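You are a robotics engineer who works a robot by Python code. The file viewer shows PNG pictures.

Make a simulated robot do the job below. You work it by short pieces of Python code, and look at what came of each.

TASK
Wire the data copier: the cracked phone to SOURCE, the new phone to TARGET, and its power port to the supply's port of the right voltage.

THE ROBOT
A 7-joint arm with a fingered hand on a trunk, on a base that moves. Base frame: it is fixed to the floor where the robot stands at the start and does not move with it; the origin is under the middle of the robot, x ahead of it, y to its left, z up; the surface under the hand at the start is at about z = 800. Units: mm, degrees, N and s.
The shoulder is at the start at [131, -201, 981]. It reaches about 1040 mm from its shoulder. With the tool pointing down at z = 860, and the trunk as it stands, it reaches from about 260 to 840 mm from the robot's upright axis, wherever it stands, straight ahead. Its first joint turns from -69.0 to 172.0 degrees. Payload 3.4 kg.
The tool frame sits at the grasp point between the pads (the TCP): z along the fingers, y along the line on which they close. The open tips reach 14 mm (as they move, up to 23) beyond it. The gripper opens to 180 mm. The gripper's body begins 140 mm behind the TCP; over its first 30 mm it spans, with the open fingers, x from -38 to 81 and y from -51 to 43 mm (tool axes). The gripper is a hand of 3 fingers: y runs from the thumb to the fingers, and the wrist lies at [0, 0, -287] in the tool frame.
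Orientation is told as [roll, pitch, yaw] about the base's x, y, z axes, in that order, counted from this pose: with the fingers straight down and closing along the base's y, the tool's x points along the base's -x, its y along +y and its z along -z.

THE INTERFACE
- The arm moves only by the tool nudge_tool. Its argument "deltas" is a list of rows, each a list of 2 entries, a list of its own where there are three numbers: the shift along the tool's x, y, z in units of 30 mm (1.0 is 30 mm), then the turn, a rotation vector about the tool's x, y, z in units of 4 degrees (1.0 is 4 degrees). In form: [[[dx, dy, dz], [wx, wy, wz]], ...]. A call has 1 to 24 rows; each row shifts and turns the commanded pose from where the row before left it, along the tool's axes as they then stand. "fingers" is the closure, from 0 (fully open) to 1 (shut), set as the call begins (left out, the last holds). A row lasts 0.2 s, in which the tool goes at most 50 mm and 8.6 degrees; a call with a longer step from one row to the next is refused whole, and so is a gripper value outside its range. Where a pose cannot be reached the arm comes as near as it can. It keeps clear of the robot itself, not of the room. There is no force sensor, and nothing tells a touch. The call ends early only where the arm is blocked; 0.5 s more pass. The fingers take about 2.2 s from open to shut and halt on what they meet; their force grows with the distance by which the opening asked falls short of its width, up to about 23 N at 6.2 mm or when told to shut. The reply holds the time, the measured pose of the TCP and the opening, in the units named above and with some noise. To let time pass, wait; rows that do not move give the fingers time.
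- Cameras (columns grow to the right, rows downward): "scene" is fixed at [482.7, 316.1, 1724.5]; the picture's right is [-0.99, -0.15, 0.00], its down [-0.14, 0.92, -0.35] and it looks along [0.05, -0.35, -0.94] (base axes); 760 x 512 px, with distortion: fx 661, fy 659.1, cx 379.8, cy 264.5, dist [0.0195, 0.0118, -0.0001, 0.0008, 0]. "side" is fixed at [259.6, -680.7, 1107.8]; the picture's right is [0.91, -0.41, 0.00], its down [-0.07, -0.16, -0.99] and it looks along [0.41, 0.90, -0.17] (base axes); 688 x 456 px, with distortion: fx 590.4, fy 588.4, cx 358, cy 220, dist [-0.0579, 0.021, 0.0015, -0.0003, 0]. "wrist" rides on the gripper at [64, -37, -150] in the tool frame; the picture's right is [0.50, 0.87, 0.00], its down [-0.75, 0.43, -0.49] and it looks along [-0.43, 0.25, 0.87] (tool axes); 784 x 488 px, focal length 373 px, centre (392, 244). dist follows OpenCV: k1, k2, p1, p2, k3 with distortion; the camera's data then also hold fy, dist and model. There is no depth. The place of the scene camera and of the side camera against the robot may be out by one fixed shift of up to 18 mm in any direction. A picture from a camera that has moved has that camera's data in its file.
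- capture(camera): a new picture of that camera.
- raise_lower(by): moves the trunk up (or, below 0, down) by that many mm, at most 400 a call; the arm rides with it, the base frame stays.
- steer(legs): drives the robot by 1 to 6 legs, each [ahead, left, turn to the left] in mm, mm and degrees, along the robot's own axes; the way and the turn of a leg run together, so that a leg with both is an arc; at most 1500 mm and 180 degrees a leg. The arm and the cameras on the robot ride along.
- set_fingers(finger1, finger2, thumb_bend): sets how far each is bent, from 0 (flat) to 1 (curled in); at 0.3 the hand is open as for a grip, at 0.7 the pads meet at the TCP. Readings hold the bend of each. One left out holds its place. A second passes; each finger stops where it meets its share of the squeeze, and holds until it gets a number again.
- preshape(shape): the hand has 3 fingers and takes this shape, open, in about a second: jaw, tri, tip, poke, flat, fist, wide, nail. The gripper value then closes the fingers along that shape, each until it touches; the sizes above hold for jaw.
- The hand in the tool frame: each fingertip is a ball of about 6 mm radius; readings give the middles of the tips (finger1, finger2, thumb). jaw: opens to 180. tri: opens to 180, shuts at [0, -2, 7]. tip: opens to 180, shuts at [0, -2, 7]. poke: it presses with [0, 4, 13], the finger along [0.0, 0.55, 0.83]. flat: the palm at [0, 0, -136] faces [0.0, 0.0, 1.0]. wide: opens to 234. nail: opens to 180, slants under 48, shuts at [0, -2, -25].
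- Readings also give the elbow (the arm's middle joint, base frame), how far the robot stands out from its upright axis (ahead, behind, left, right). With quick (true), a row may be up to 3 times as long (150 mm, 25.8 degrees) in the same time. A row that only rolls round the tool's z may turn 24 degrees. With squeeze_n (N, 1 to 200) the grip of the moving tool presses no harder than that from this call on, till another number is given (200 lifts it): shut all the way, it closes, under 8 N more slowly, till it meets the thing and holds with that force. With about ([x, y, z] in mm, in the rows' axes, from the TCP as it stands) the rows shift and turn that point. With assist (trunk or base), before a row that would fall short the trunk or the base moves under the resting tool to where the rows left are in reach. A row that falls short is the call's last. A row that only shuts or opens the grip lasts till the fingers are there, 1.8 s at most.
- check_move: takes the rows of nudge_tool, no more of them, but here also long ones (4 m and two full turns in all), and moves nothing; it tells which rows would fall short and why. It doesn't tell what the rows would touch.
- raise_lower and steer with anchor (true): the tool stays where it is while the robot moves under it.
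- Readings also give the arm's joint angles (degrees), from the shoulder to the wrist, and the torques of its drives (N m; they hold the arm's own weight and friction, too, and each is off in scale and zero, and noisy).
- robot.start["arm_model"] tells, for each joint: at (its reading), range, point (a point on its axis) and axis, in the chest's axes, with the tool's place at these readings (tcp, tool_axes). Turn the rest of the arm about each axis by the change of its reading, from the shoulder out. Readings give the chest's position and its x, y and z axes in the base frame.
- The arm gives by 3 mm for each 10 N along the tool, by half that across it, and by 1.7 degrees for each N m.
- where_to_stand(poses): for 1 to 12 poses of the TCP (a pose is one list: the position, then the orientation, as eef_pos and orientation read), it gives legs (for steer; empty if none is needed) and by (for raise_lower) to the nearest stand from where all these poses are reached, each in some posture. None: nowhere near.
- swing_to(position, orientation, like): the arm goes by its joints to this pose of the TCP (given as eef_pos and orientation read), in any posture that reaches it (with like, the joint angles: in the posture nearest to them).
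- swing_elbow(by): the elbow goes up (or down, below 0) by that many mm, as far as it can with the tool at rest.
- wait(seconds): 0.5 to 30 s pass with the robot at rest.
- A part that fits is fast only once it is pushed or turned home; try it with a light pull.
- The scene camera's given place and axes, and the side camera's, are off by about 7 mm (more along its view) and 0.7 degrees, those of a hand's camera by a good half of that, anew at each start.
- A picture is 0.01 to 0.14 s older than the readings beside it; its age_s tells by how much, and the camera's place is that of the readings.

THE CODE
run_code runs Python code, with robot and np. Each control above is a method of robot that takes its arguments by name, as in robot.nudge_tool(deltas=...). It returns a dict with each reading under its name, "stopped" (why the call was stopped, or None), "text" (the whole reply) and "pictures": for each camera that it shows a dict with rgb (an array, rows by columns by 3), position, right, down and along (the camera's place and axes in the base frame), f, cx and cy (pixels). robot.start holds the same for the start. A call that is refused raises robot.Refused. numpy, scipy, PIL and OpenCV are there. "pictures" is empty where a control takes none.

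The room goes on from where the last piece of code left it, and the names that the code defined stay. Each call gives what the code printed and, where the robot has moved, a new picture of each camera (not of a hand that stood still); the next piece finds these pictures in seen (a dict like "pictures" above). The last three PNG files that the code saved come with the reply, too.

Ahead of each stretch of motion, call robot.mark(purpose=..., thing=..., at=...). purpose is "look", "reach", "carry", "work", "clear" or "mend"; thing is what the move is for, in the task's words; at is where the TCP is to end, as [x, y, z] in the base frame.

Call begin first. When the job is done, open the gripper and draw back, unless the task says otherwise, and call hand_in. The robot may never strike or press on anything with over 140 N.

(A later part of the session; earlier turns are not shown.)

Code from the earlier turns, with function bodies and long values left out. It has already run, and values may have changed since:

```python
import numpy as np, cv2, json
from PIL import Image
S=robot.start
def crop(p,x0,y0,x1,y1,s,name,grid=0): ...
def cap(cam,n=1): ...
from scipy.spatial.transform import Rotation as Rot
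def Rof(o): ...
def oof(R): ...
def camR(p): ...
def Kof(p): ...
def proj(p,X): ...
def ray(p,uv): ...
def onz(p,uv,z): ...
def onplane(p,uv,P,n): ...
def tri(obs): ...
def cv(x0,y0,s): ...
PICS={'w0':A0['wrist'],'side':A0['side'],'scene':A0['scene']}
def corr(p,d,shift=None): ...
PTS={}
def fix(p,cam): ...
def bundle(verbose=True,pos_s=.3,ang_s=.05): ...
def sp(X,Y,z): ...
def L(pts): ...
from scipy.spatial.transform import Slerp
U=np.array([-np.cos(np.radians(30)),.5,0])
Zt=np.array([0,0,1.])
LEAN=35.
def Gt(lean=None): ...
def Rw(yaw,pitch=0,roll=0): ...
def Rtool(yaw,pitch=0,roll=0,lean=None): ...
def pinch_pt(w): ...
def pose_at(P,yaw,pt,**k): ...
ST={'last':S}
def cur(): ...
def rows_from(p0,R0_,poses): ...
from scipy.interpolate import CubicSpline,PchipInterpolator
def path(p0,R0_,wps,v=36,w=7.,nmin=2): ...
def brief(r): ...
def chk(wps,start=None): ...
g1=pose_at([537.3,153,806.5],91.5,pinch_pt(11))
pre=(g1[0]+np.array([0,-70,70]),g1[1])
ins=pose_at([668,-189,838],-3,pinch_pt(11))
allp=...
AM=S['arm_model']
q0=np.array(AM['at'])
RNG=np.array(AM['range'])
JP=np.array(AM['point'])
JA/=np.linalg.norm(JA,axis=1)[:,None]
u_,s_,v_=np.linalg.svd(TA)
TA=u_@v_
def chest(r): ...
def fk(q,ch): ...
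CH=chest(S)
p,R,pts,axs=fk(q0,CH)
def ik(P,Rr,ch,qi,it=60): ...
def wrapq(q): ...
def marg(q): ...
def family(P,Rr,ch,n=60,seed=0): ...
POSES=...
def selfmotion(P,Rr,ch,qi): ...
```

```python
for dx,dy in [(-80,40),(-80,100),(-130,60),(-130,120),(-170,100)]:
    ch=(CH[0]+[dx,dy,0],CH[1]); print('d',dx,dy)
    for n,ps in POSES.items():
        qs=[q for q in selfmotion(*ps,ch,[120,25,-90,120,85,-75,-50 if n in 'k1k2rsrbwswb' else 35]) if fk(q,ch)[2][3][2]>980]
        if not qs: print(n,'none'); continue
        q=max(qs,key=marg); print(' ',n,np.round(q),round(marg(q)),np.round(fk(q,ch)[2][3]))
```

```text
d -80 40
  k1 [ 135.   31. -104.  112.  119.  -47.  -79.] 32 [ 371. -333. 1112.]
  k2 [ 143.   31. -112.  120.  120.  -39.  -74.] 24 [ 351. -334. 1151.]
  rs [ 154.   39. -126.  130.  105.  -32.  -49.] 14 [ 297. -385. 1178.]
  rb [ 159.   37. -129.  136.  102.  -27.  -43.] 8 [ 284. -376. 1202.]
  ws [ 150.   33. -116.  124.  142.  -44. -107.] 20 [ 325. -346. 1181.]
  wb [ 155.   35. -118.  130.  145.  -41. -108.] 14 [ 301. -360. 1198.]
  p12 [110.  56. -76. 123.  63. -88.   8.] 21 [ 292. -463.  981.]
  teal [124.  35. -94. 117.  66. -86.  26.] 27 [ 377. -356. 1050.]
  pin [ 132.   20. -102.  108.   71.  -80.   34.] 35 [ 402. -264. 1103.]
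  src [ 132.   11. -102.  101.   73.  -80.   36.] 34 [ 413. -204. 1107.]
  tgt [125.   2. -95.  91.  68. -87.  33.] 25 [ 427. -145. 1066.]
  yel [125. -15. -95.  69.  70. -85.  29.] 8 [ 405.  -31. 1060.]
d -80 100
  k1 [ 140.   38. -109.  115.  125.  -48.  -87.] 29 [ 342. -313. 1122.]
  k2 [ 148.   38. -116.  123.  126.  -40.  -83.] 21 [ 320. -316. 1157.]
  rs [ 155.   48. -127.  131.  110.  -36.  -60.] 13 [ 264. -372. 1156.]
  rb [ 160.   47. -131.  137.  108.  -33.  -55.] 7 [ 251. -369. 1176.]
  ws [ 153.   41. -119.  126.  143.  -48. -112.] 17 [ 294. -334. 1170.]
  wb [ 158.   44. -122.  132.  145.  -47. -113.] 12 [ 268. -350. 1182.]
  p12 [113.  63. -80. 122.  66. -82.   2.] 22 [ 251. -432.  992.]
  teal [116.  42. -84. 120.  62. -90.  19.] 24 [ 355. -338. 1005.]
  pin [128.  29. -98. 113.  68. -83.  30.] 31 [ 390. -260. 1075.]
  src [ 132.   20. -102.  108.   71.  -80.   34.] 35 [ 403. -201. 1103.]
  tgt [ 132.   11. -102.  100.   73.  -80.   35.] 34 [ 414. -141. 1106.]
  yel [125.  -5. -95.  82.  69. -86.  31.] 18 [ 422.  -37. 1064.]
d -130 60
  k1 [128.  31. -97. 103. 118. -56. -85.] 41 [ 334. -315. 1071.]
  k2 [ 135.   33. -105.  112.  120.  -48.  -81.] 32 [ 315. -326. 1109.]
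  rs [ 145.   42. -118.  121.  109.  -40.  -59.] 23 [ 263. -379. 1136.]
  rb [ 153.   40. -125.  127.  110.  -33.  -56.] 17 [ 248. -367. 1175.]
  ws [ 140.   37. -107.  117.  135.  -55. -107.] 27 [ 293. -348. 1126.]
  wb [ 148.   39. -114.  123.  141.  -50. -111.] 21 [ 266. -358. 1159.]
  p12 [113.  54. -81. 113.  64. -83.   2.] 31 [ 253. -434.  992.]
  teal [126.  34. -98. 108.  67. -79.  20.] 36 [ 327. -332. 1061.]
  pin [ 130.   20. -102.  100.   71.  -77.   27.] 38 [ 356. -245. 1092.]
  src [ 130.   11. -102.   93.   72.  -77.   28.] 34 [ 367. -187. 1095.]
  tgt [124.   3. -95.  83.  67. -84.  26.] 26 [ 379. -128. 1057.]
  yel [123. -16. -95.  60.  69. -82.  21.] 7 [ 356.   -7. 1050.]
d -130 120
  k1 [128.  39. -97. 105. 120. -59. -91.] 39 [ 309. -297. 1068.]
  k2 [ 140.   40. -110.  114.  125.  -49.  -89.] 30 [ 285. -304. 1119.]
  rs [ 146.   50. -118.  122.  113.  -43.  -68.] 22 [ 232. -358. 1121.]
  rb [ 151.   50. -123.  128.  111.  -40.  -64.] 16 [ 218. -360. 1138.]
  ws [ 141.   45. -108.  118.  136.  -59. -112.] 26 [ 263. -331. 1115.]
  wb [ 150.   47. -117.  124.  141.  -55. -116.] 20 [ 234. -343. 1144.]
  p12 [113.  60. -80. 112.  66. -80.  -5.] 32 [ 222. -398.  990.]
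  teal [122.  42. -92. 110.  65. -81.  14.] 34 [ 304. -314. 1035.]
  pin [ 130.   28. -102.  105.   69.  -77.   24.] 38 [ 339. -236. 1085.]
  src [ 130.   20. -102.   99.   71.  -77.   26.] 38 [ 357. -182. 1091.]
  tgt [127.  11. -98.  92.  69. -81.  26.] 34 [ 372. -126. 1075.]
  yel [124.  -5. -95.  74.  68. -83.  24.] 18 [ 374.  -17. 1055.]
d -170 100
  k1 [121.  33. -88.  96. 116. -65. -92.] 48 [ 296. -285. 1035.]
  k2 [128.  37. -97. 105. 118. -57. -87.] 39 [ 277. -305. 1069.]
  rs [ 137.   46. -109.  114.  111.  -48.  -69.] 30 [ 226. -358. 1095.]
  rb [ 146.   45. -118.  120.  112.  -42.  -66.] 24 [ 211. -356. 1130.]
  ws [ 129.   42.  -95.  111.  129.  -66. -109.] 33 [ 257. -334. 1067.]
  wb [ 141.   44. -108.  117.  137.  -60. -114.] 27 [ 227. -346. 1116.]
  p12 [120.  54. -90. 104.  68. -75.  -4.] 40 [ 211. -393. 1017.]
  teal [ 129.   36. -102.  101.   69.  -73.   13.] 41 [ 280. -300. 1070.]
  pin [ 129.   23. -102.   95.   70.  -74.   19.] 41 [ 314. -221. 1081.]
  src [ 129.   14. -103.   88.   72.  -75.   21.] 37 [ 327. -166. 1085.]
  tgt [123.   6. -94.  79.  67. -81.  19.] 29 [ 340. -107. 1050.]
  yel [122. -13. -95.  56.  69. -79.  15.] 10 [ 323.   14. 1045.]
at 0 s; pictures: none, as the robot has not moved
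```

```python
ch=(CH[0]+[-130,120,0],CH[1])
pre=(g1[0]+np.array([0,-75,75]),g1[1])
qs=selfmotion(*pre,ch,[128,39,-97,105,120,-59,-91])
for q in sorted(qs,key=lambda q:q[0]):
    if marg(q)>5 and fk(q,ch)[2][3][2]>950: print(np.round(q),np.round(fk(q,ch)[2][3]))
qt,ok=ik(*pre,ch,[135,42,-100,105,120,-59,-91]); print(qt,ok)
for t in np.linspace(0,1,11):
    p,R,pts,_=fk(q0+(qt-q0)*t,ch); print(round(t,1),np.round(p),np.round(R[:,2],2),np.round(pts[5]),np.round(pts[3]))
```

```text
[105.  41. -55. 104. 109. -90. -86.] [ 306. -316.  962.]
[108.  43. -59. 104. 111. -87. -87.] [ 302. -323.  978.]
[112.  44. -64. 103. 113. -84. -88.] [ 298. -328.  994.]
[115.  45. -69. 103. 115. -82. -89.] [ 294. -331. 1009.]
[119.  45. -74. 103. 118. -79. -90.] [ 289. -334. 1025.]
[122.  46. -79. 103. 120. -77. -91.] [ 285. -336. 1040.]
[126.  46. -83. 103. 122. -74. -93.] [ 281. -336. 1056.]
[130.  46. -88. 102. 125. -72. -94.] [ 277. -336. 1071.]
[133.  46. -93. 102. 127. -70. -96.] [ 273. -334. 1086.]
[137.  45. -97. 102. 130. -68. -98.] [ 269. -332. 1101.]
[ 140.   44. -102.  101.  133.  -66. -100.] [ 265. -328. 1116.]
[ 144.   43. -107.  101.  136.  -64. -102.] [ 261. -324. 1131.]
[ 147.   42. -111.  100.  139.  -62. -104.] [ 258. -318. 1146.]
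[ 150.   41. -115.  100.  142.  -61. -107.] [ 254. -312. 1161.]
[ 153.   39. -119.   99.  146.  -59. -109.] [ 250. -304. 1175.]
[ 155.   38. -123.   99.  149.  -58. -112.] [ 247. -295. 1189.]
[ 158.   36. -127.   98.  153.  -57. -115.] [ 244. -285. 1202.]
[ 160.   34. -131.   97.  157.  -56. -118.] [ 241. -275. 1214.]
[135.93  45.23 -96.31 101.77 129.22 -68.49 -97.41] True
0.0 [ 248. -100. 1048.] [ 0. -0. -1.] [ 248.  -99. 1335.] [ 134. -394. 1166.]
0.1 [ 222.   13. 1084.] [-0.16  0.39 -0.9 ] [ 269. -101. 1344.] [ 148. -388. 1164.]
0.2 [ 208.  102. 1170.] [-0.31  0.72 -0.62] [ 297. -105. 1349.] [ 163. -383. 1161.]
0.3 [ 238.  154. 1281.] [-0.32  0.92 -0.24] [ 331. -109. 1348.] [ 177. -377. 1157.]
0.4 [ 323.  168. 1375.] [-0.16  0.98  0.12] [ 369. -114. 1340.] [ 191. -371. 1152.]
0.5 [ 447.  153. 1415.] [0.13 0.94 0.32] [ 409. -117. 1322.] [ 205. -365. 1146.]
0.6 [ 578.  125. 1378.] [0.45 0.84 0.29] [ 447. -117. 1296.] [ 219. -359. 1138.]
0.7 [ 672.  100. 1271.] [0.66 0.75 0.03] [ 482. -115. 1261.] [ 233. -352. 1130.]
0.8 [ 698.   86. 1125.] [ 0.65  0.68 -0.33] [ 510. -109. 1220.] [ 246. -346. 1120.]
0.9 [647.  82. 985.] [ 0.41  0.63 -0.66] [ 530. -100. 1175.] [ 258. -339. 1109.]
1.0 [537.  78. 893.] [-0.02  0.57 -0.82] [ 542.  -87. 1128.] [ 270. -332. 1097.]
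at 0 s; pictures: none, as the robot has not moved
```

```python
import time
def chs(dx,dy,hd,dz=0):
    Rz=Rw(hd); return (Rz@CH[0]+[dx,dy,dz],Rz@CH[1])
def best(ps,ch,pick,zmin=950):
    qs=[q for q in selfmotion(*ps,ch,[120,30,-85,95,-80,80,80 if pick else 170]) if fk(q,ch)[2][3][2]>zmin]
    return max(qs,key=marg) if qs else None
t0=time.time()
for st in [(-130,120,0),(-200,200,0),(-130,260,0),(-200,300,0),(-150,300,-20)]:
    ch=chs(*st); print(st)
    for n in ['k1','rb','wb','p12','teal','src','yel']:
        q=best(POSES[n],ch,n in 'k1k2rsrbwswb')
        print(' ',n,None if q is None else (np.round(q),round(marg(q)),np.round(fk(q,ch)[2][3])))
print(time.time()-t0)
```

```text
(-130, 120, 0)
  k1 (array([119.,  38., -94.,  85., -59.,  66.,  71.]), 49, array([ 322., -292., 1018.]))
  rb (array([104.,  52., -70., 107., -80.,  71., 102.]), 37, array([ 258., -368.,  957.]))
  wb (array([111.,  51., -83., 107., -59.,  77.,  62.]), 37, array([ 269., -359.,  982.]))
  p12 (array([ 102.,   56.,  -57.,   91., -115.,   86.,  152.]), 20, array([ 239., -384.,  958.]))
  teal (array([ 104.,   37.,  -58.,   91., -124.,   94.,  166.]), 6, array([ 324., -290.,  954.]))
  src (array([ 106.,   15.,  -59.,   80., -133.,   99.,  173.]), -1, array([ 379., -156.,  957.]))
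  yel (array([ 105.,  -12.,  -49.,   56., -153.,   98.,  169.]), 3, array([372.,  19., 955.]))
(-200, 200, 0)
  k1 (array([ 121.,   38., -100.,   70.,  -51.,   72.,   54.]), 43, array([ 249., -216., 1025.]))
  rb (array([121.,  57., -95.,  93., -64.,  64.,  80.]), 49, array([ 166., -306., 1015.]))
  wb (array([ 130.,   54., -109.,   95.,  -45.,   76.,   40.]), 38, array([ 174., -294., 1048.]))
  p12 (array([ 105.,   53.,  -60.,   70., -113.,   78.,  136.]), 36, array([ 185., -292.,  969.]))
  teal (array([ 103.,   38.,  -54.,   75., -125.,   87.,  150.]), 22, array([ 250., -217.,  951.]))
  src (array([ 105.,   19.,  -54.,   70., -134.,   92.,  160.]), 12, array([ 302., -103.,  953.]))
  yel (array([ 107.,   -5.,  -48.,   49., -149.,   91.,  161.]), 11, array([312.,  55., 968.]))
(-130, 260, 0)
  k1 (array([122.,  52., -99.,  86., -53.,  72.,  56.]), 43, array([ 257., -227., 1022.]))
  rb (array([101.,  69., -69., 104., -70.,  73.,  82.]), 40, array([ 166., -290.,  961.]))
  wb (array([ 132.,   68., -109.,  106.,  -49.,   80.,   40.]), 35, array([ 168., -286., 1030.]))
  p12 (array([ 103.,   66.,  -59.,   80., -106.,   77.,  134.]), 38, array([ 182., -282.,  969.]))
  teal (array([ 103.,   52.,  -58.,   90., -117.,   86.,  153.]), 19, array([ 257., -229.,  959.]))
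  src (array([ 105.,   33.,  -59.,   88., -126.,   94.,  167.]), 5, array([ 336., -130.,  956.]))
  yel (array([ 107.,   11.,  -59.,   75., -135.,   98.,  173.]), -1, array([383.,  12., 962.]))
(-200, 300, 0)
  k1 (array([ 124.,   46., -106.,   68.,  -46.,   76.,   44.]), 39, array([ 215., -158., 1032.]))
  rb (array([ 124.,   65., -100.,   88.,  -58.,   68.,   67.]), 46, array([ 119., -237., 1016.]))
  wb (array([ 134.,   62., -116.,   91.,  -45.,   84.,   29.]), 31, array([ 126., -228., 1047.]))
  p12 (array([119.,  59., -85.,  59., -95.,  67., 123.]), 48, array([ 155., -214., 1014.]))
  teal (array([ 104.,   47.,  -56.,   72., -118.,   82.,  141.]), 31, array([ 214., -163.,  959.]))
  src (array([ 105.,   31.,  -56.,   73., -128.,   88.,  155.]), 17, array([274., -76., 956.]))
  yel (array([ 105.,    9.,  -51.,   62., -141.,   92.,  160.]), 12, array([314.,  62., 954.]))
(-150, 300, -20)
  k1 (array([ 122.,   20., -104.,   62.,  -42.,   75.,   43.]), 40, array([ 214., -157., 1039.]))
  rb (array([122.,  39., -99.,  85., -55.,  65.,  67.]), 48, array([ 123., -248., 1031.]))
  wb (array([ 128.,   37., -110.,   87.,  -41.,   80.,   28.]), 35, array([ 130., -236., 1063.]))
  p12 (array([118.,  34., -84.,  55., -94.,  66., 125.]), 47, array([ 155., -224., 1022.]))
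  teal (array([ 106.,   21.,  -58.,   66., -122.,   82.,  141.]), 31, array([ 213., -164.,  961.]))
  src (array([ 105.,    4.,  -54.,   66., -134.,   89.,  152.]), 20, array([266., -64., 951.]))
  yel (array([ 118.,  -15.,  -74.,   46., -120.,   79.,  163.]), 8, array([ 287.,   61., 1027.]))
7.317636251449585
at 0 s; pictures: none, as the robot has not moved
```

```python
def shifted(ps,d): return (ps[0]-np.array([d[0],d[1],0]),ps[1])
def up(ps,dz=60,back=0): 
    a=(ps[1]@Gt())[:,0]; return (ps[0]+[0,0,dz]-a*back,ps[1])
for d in [(-200,290),(-180,250),(-230,290)]:
    print(d)
    chk([shifted(x,d) for x in [pre,g1,up(g1),POSES['p12'],up(POSES['k2']),POSES['k2'],POSES['pin'],POSES['rs'],POSES['teal'],POSES['rb'],POSES['tgt']]])
    chk([shifted(x,d) for x in [pre,POSES['ws'],POSES['yel'],POSES['wb'],POSES['src'],POSES['tgt'],POSES['yel']]])
```

```text
(-200, 290)
every row is in reach
fingertips at the last pose, as now bent (base frame): [[860.0, -5.0, 819.0], [973.0, -95.0, 902.0], [850.0, -171.0, 819.0]]
every row is in reach
fingertips at the last pose, as now bent (base frame): [[867.0, 100.0, 819.0], [980.0, 10.0, 902.0], [858.0, -66.0, 819.0]]
(-180, 250)
every row is in reach
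fingertips at the last pose, as now bent (base frame): [[840.0, 35.0, 819.0], [953.0, -55.0, 901.0], [831.0, -131.0, 819.0]]
every row is in reach
fingertips at the last pose, as now bent (base frame): [[847.0, 140.0, 819.0], [960.0, 50.0, 902.0], [838.0, -26.0, 819.0]]
(-230, 290)
every row is in reach
fingertips at the last pose, as now bent (base frame): [[890.0, -5.0, 819.0], [1003.0, -95.0, 902.0], [880.0, -171.0, 819.0]]
every row is in reach
fingertips at the last pose, as now bent (base frame): [[897.0, 100.0, 819.0], [1010.0, 10.0, 902.0], [888.0, -66.0, 819.0]]
at 0 s; pictures: scene, wrist, side
```

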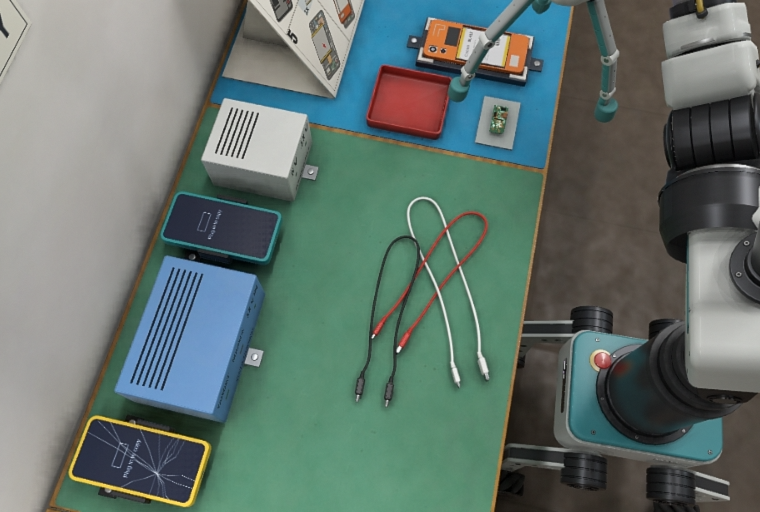

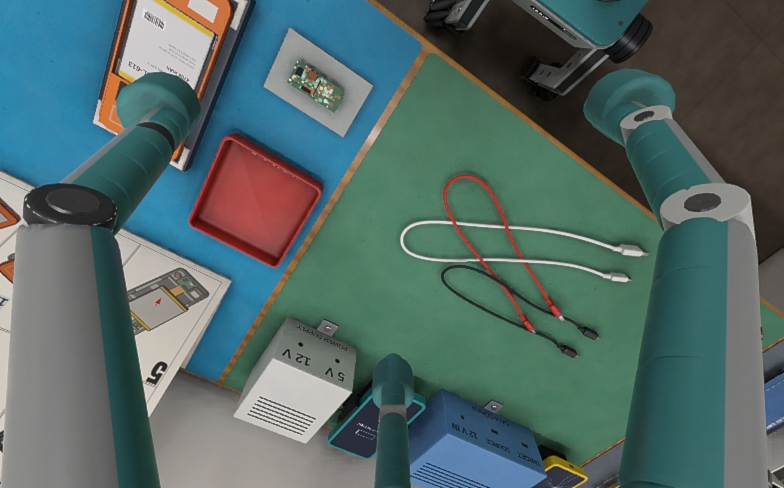

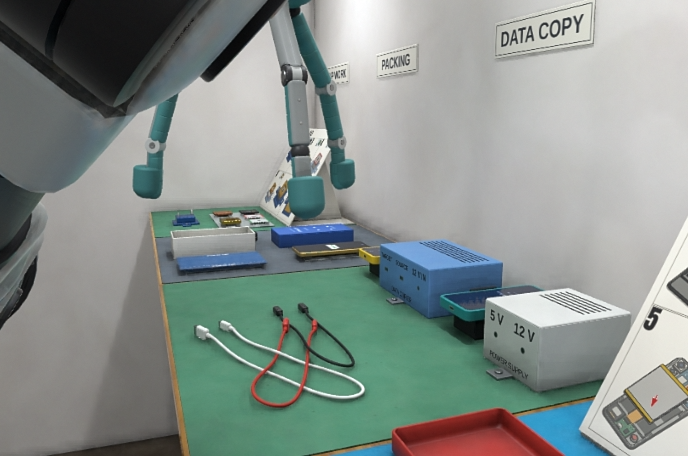

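```python
robot.mark(purpose='reach',thing='black power cable, first plug',at=[537,153,818])
r=robot.steer(legs=[[-200,290,0]]); ST['last']=r; print(r['text'])
r=robot.set_fingers(finger1=.645,finger2=.22,thumb_bend=.645); ST['last']=r; print(r['text'])
PICS['w1']=cap('wrist',6)
```

```text
clock: 2.8
eef_pos: [182.5, 60.9, 1044.5]
orientation: [0.0, 0.0, 0.1]
grip_width: 179.9
shape: jaw
bend: [0.3, 0.3, 0.3]
fingertips: [[82.8, 48.0, 7.1], [-83.6, 48.4, 6.8], [0.5, -95.4, 6.7]]
joint angles: [167.0, 58.7, -97.3, 111.6, -46.7, 115.0, 150.9]
joint torques: [11.18, -9.75, 6.08, -6.15, 0.69, 0.01, -0.02]
elbow: [64.3, -228.3, 1164.8]
trunk travel left (down, up): [-94.0, 448.0]
robot x, y, heading: [-201.9, 286.0, -0.1]
stands out: [496.0, 274.0, 260.0, 594.0]
chest position: [-83.7, 281.1, 987.8]
chest axes: [[0.9255, 0.0018, -0.3786], [0.0, 1.0, 0.0047], [0.3786, -0.0044, 0.9255]]
clock: 5.0
eef_pos: [182.0, 62.5, 1044.7]
orientation: [0.0, 0.0, 0.1]
grip_width: 19.0
shape: fingers
bend: [0.64, 0.22, 0.64]
fingertips: [[17.1, 10.0, 6.8], [-93.9, 54.1, 2.6], [0.0, -19.8, 7.4]]
joint angles: [167.1, 58.5, -97.2, 111.6, -46.4, 115.0, 151.2]
joint torques: [10.95, -9.56, 6.24, -6.02, 0.67, 0.17, -0.05]
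elbow: [64.1, -226.0, 1166.4]
trunk travel left (down, up): [-94.0, 448.0]
robot x, y, heading: [-201.9, 285.7, -0.1]
stands out: [495.0, 274.0, 260.0, 593.0]
chest position: [-83.7, 280.7, 987.8]
chest axes: [[0.9255, 0.0018, -0.3786], [0.0001, 1.0, 0.0048], [0.3786, -0.0045, 0.9255]]
at 5 s; pictures: scene, wrist, side
```

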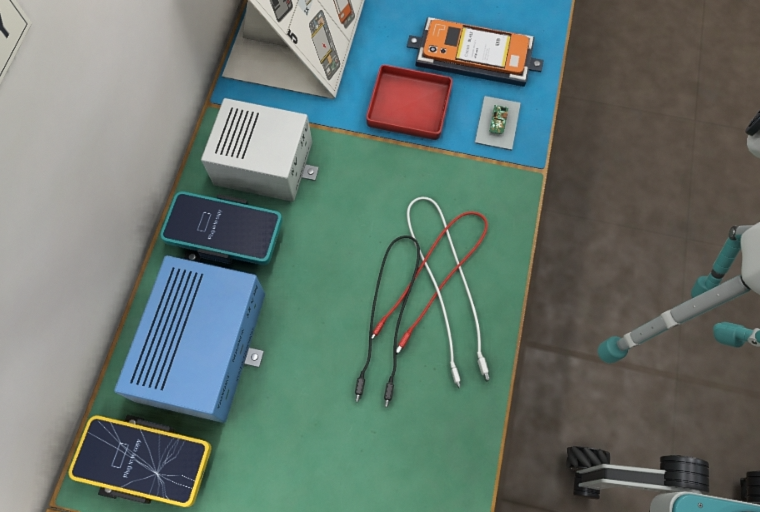

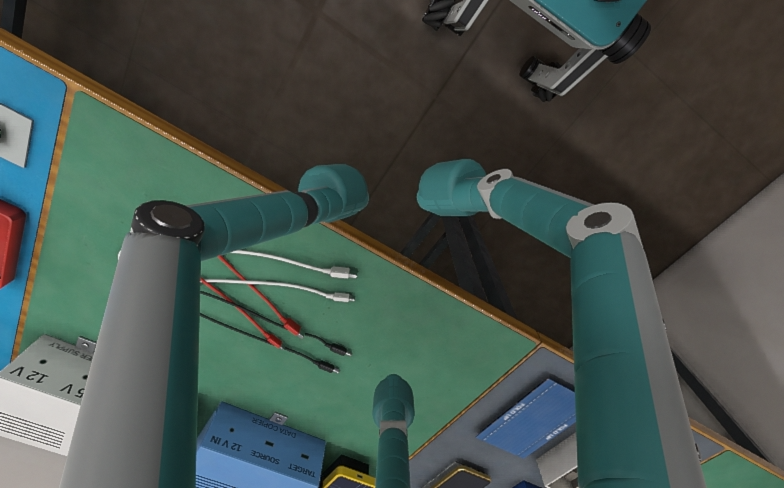

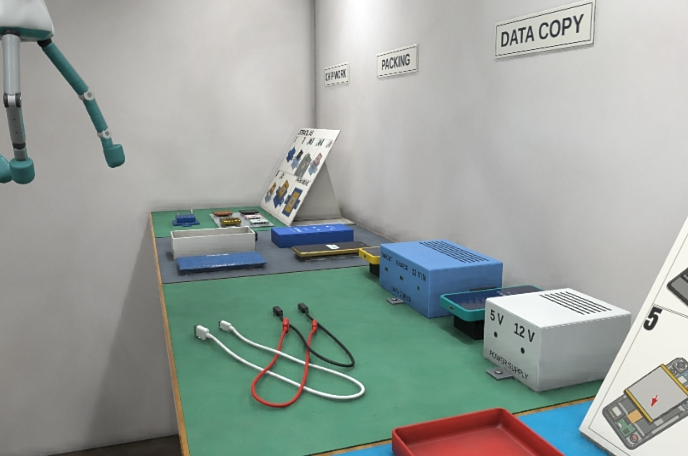

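```python
def pinch_pt(w): 
    r=(w+12)/3**.5; return -.5*r*U+Zt*7
ps=[robot.capture(camera='wrist')['pictures']['wrist'] for _ in range(8)]
print(np.array([np.r_[p['position'],p['along']*57.3,p['right']*57.3] for p in ps]))
def go(wps,v=36,w=7.,start=None,show=True,**kw):
    p,R=start or ST.get('cmd') or cur()
    pp=path(p,R,wps,v,w); rows=rows_from(p,R,pp)
    assert len(rows)<=24,len(rows)
    r=robot.nudge_tool(deltas=rows,**kw); ST['last']=r; ST['cmd']=pp[-1]
    q,Q=cur(); print('rows',len(rows),'err',q-pp[-1][0],np.degrees(Rot.from_matrix(Q@pp[-1][1].T).as_rotvec()))
    if show: brief(r)
    if r['stopped']: print(r['text'])
    return r
g1=pose_at([537.3,153,806.5],91.5,pinch_pt(11))
pre=(g1[0]+np.array([0,-75,70]),g1[1])
r=go([pre])
PICS['w2']=cap('wrist',6)
```

```text
[[ 116.6    24.3  1195.2    24.36   14.19  -49.89  -28.68   49.6     0.1 ]
 [ 116.6    24.3  1195.2    24.36   14.19  -49.89  -28.68   49.6     0.1 ]
 [ 116.6    24.3  1195.2    24.36   14.19  -49.89  -28.68   49.6     0.1 ]
 [ 116.6    24.3  1195.2    24.36   14.19  -49.89  -28.68   49.6     0.1 ]
 [ 116.6    24.3  1195.2    24.36   14.19  -49.89  -28.68   49.6     0.1 ]
 [ 116.6    24.3  1195.2    24.36   14.19  -49.89  -28.68   49.6     0.1 ]
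 [ 116.6    24.3  1195.2    24.36   14.19  -49.89  -28.68   49.6     0.1 ]
 [ 116.6    24.3  1195.2    24.36   14.19  -49.89  -28.68   49.6     0.1 ]]
rows 13 err [1.24 0.38 1.56] [0.28 0.03 0.08]
{'stopped': None, 'clock': 8.1, 'eef_pos': [538.5, 79.8, 887.6], 'orientation': [19.5, -30.0, 56.3], 'bend': [0.64, 0.22, 0.64], 'fingertips': [[17.1, 10.0, 6.8], [-93.9, 54.1, 2.6], [0.0, -19.8, 7.4]], 'joint angles': [121.8, 48.1, -89.8, 61.1, -53.8, 91.3, 45.0], 'joint torques': [23.5, -1.68, 9.12, -0.76, 0.85, -0.11, -0.07], 'elbow': [207.0, -180.1, 1026.8]}
at 8 s; pictures: scene, wrist, side
```

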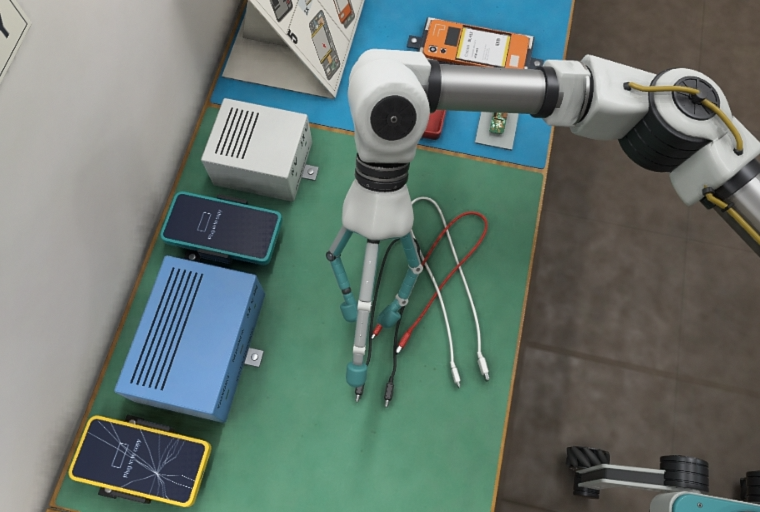

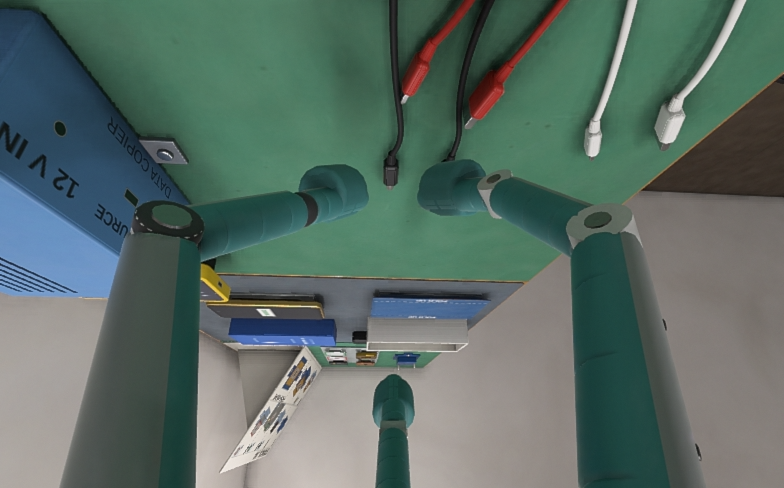

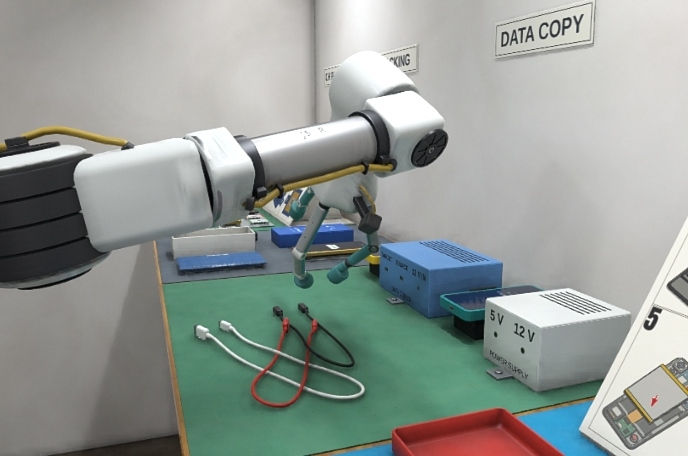

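```python
print(PICS['w2']['position'],seen['wrist']['position'],cur()[0]+cur()[1]@np.array([64,-37,-150]))
crop(PICS['w2'],370,30,530,200,7,'a.png',10)
crop(PICS['w2'],20,100,240,310,5,'b.png',20)
A2={c:cap(c,6) for c in ['scene','side']}
crop(A2['side'],260,180,400,340,7,'c.png',10)
```

```text
[542.  -66.9 967. ] [542.  -66.9 967. ] [542.62 -67.12 967.36]
at 8 s; pictures: a.png, b.png, c.png
```

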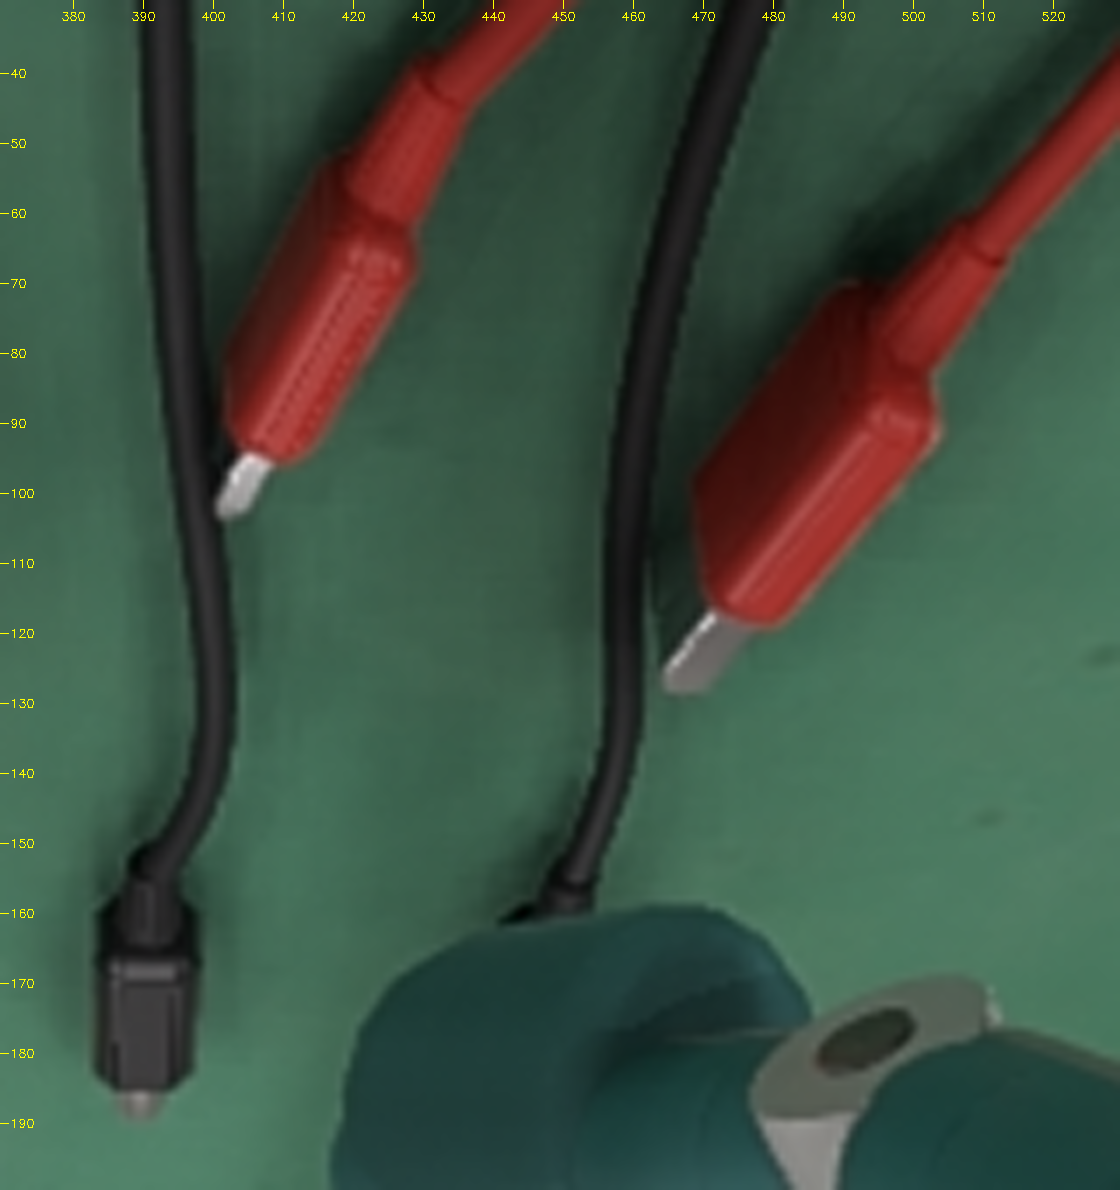

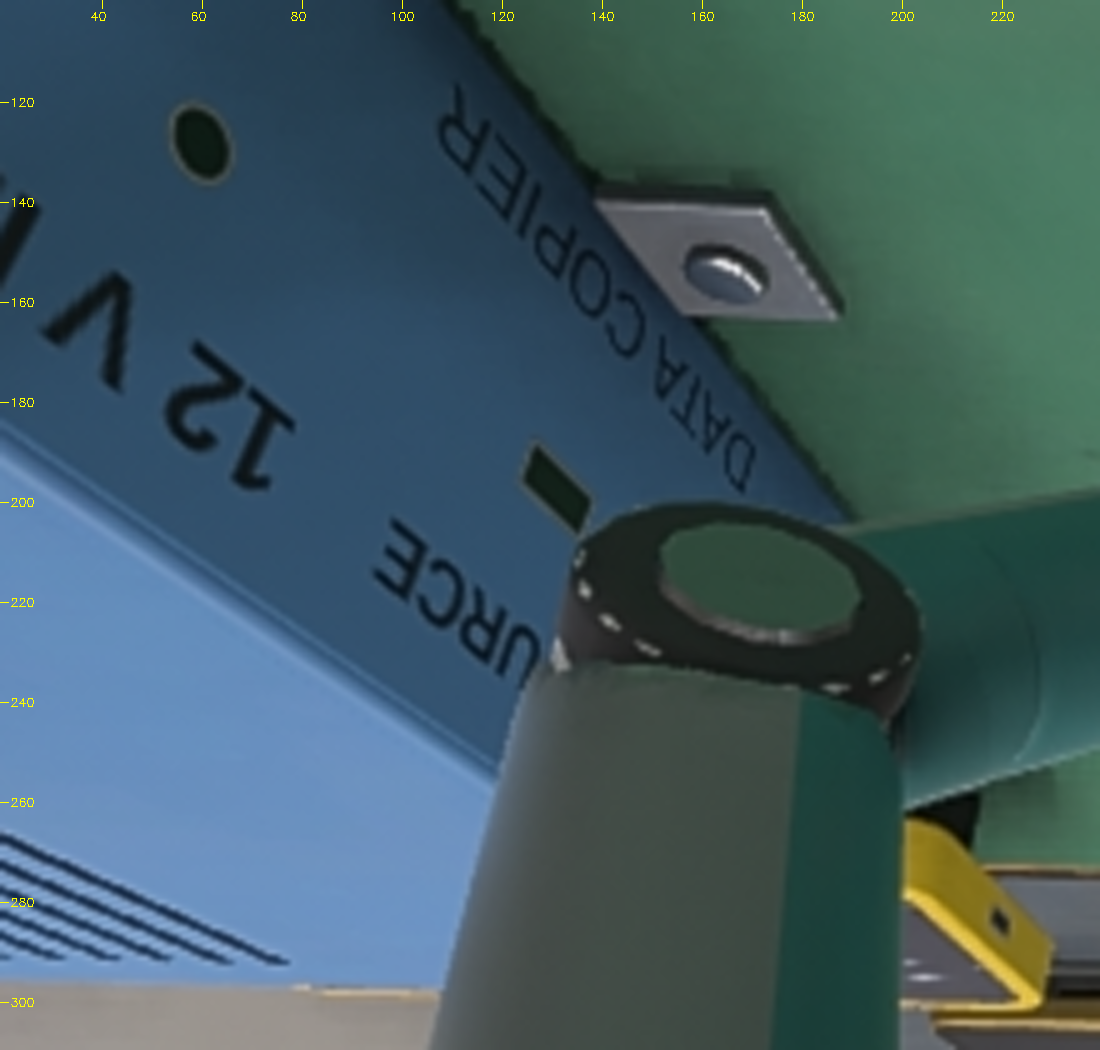

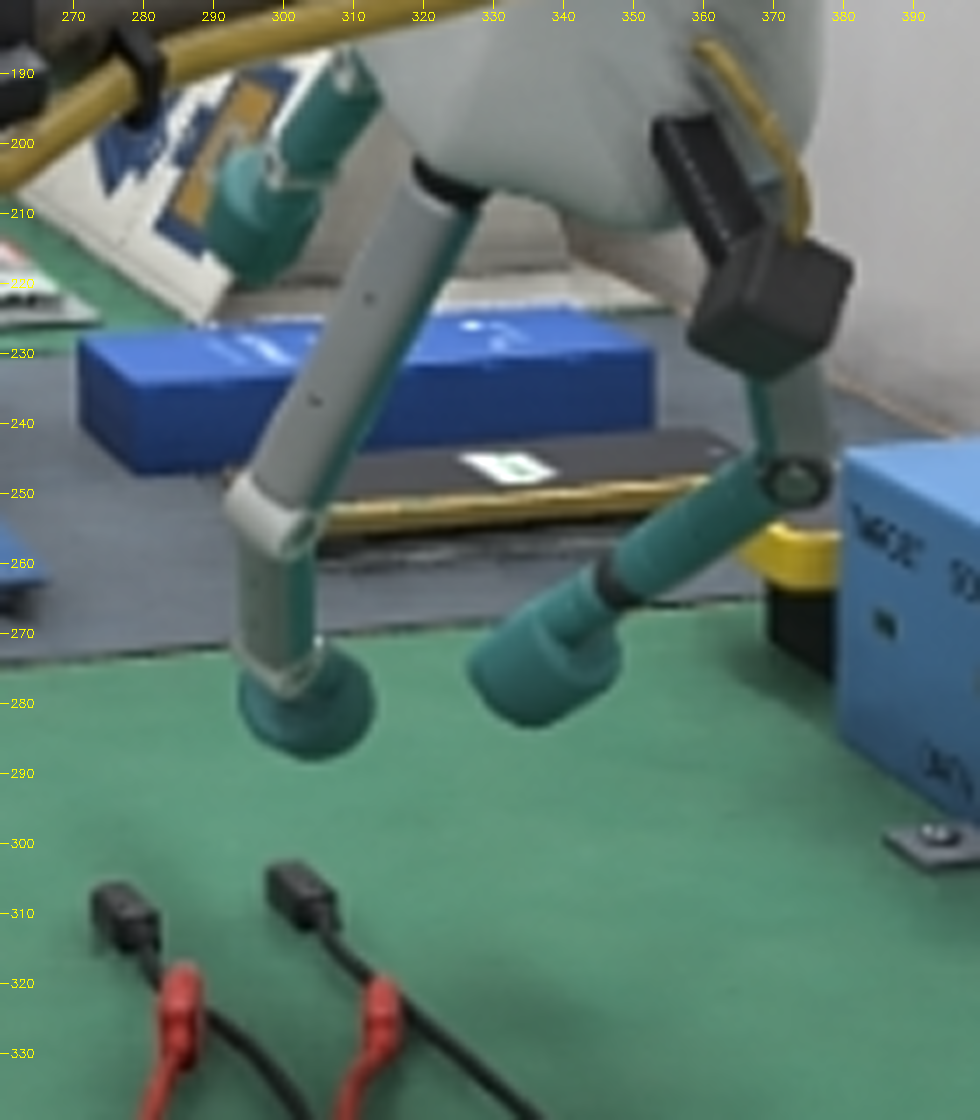

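```python
def blob(p,uv,rx,ry=None,ch=None,frac=.5):
    ry=ry or rx; im=p['rgb'].astype(float); g=im.sum(2)/3 if ch is None else im[...,ch]
    u,v=uv
    for _ in range(3):
        x0,x1,y0,y1=int(round(u-rx)),int(round(u+rx))+1,int(round(v-ry)),int(round(v+ry))+1
        W=g[y0:y1,x0:x1]; bg=np.median(np.r_[W[0],W[-1],W[:,0],W[:,-1]]); lo=np.percentile(W,2)
        w=np.clip(((bg-W)/(bg-lo+1e-6)-.25)/.5,0,1)
        lab=cv2.connectedComponents((w>0).astype(np.uint8))[1]; iy,ix=np.unravel_index(np.argmin(cv2.GaussianBlur(W,(0,0),.8)+.0*W),W.shape)
        w=w*(lab==lab[iy,ix]); yy,xx=np.mgrid[y0:y1,x0:x1]; u,v=(w*xx).sum()/w.sum(),(w*yy).sum()/w.sum()
    return np.array([u,v])
def montage(items,name,half=14,s=8,cols=5):
    tiles=[]
    for lab,p,uv,marks in items:
        x0,y0=int(round(uv[0]))-half,int(round(uv[1]))-half
        im=cv2.copyMakeBorder(p['rgb'],60,60,60,60,cv2.BORDER_CONSTANT)[y0+60:y0+61+2*half,x0+60:x0+61+2*half]
        c=cv2.resize(im,None,fx=s,fy=s,interpolation=cv2.INTER_CUBIC)
        for m,col in marks: cv2.drawMarker(c,(int(round((m[0]-x0+.5)*s-.5)),int(round((m[1]-y0+.5)*s-.5))),col,cv2.MARKER_CROSS,7,1)
        cv2.putText(c,f'{lab} {x0},{y0}',(2,12),0,.42,(255,255,0),1); tiles.append(c)
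    while len(tiles)%cols: tiles.append(np.zeros_like(tiles[0]))
    Image.fromarray(np.vstack([np.hstack(tiles[i:i+cols]) for i in range(0,len(tiles),cols)])).save(name)
def vis(p,uv,m=16): return m<uv[0]<p['rgb'].shape[1]-m and m<uv[1]<p['rgb'].shape[0]-m
items=[]
for pic,names in [('w1',['p12','pin','psrc','ptgt','c_screw','s_screw','dot1','dot2','c_tfr','c_tfl']),('w2',['pin','psrc','pyel','c_screw','dot1','dot2','k1tip'])]:
    q=fix(PICS[pic],'wrist')
    for n in names:
        uv=proj(q,PTS[n])[0]
        if vis(q,uv,5):
            mk=[(uv,(255,0,0))]
            if n[0] in 'pd':
                try: b=blob(q,uv,9 if pic=='w2' else 5); mk.append((b,(0,255,255))); print(pic,n,uv,b)
                except Exception as e: print(e)
            items.append((pic+n,q,uv,mk))
montage(items,'a.png')
crop(PICS['w2'],570,80,710,170,8,'b.png',10)
crop(PICS['w1'],255,255,370,385,9,'c.png',10)
```

```text
w1 p12 [ 41.57 361.82] [ 42.59 361.37]
w1 pin [231.04 430.04] [231.42 429.6 ]
w1 psrc [268.8  443.68] [268.94 443.23]
w1 ptgt [304.25 456.4 ] [304.42 456.05]
w1 dot1 [328.54 308.09] [328.54 307.51]
w1 dot2 [323.24 314.1 ] [328.55 307.52]
w2 pin [ 62.22 124.5 ] [ 59.78 128.17]
w2 psrc [132.87 194.99] [130.92 197.44]
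w2 pyel [220.27 282.09] [219.55 283.96]
w2 dot1 [548.29 125.24] [547.22 125.77]
w2 dot2 [528.54 122.73] [527.16 123.16]
at 8 s; pictures: a.png, b.png, c.png
```

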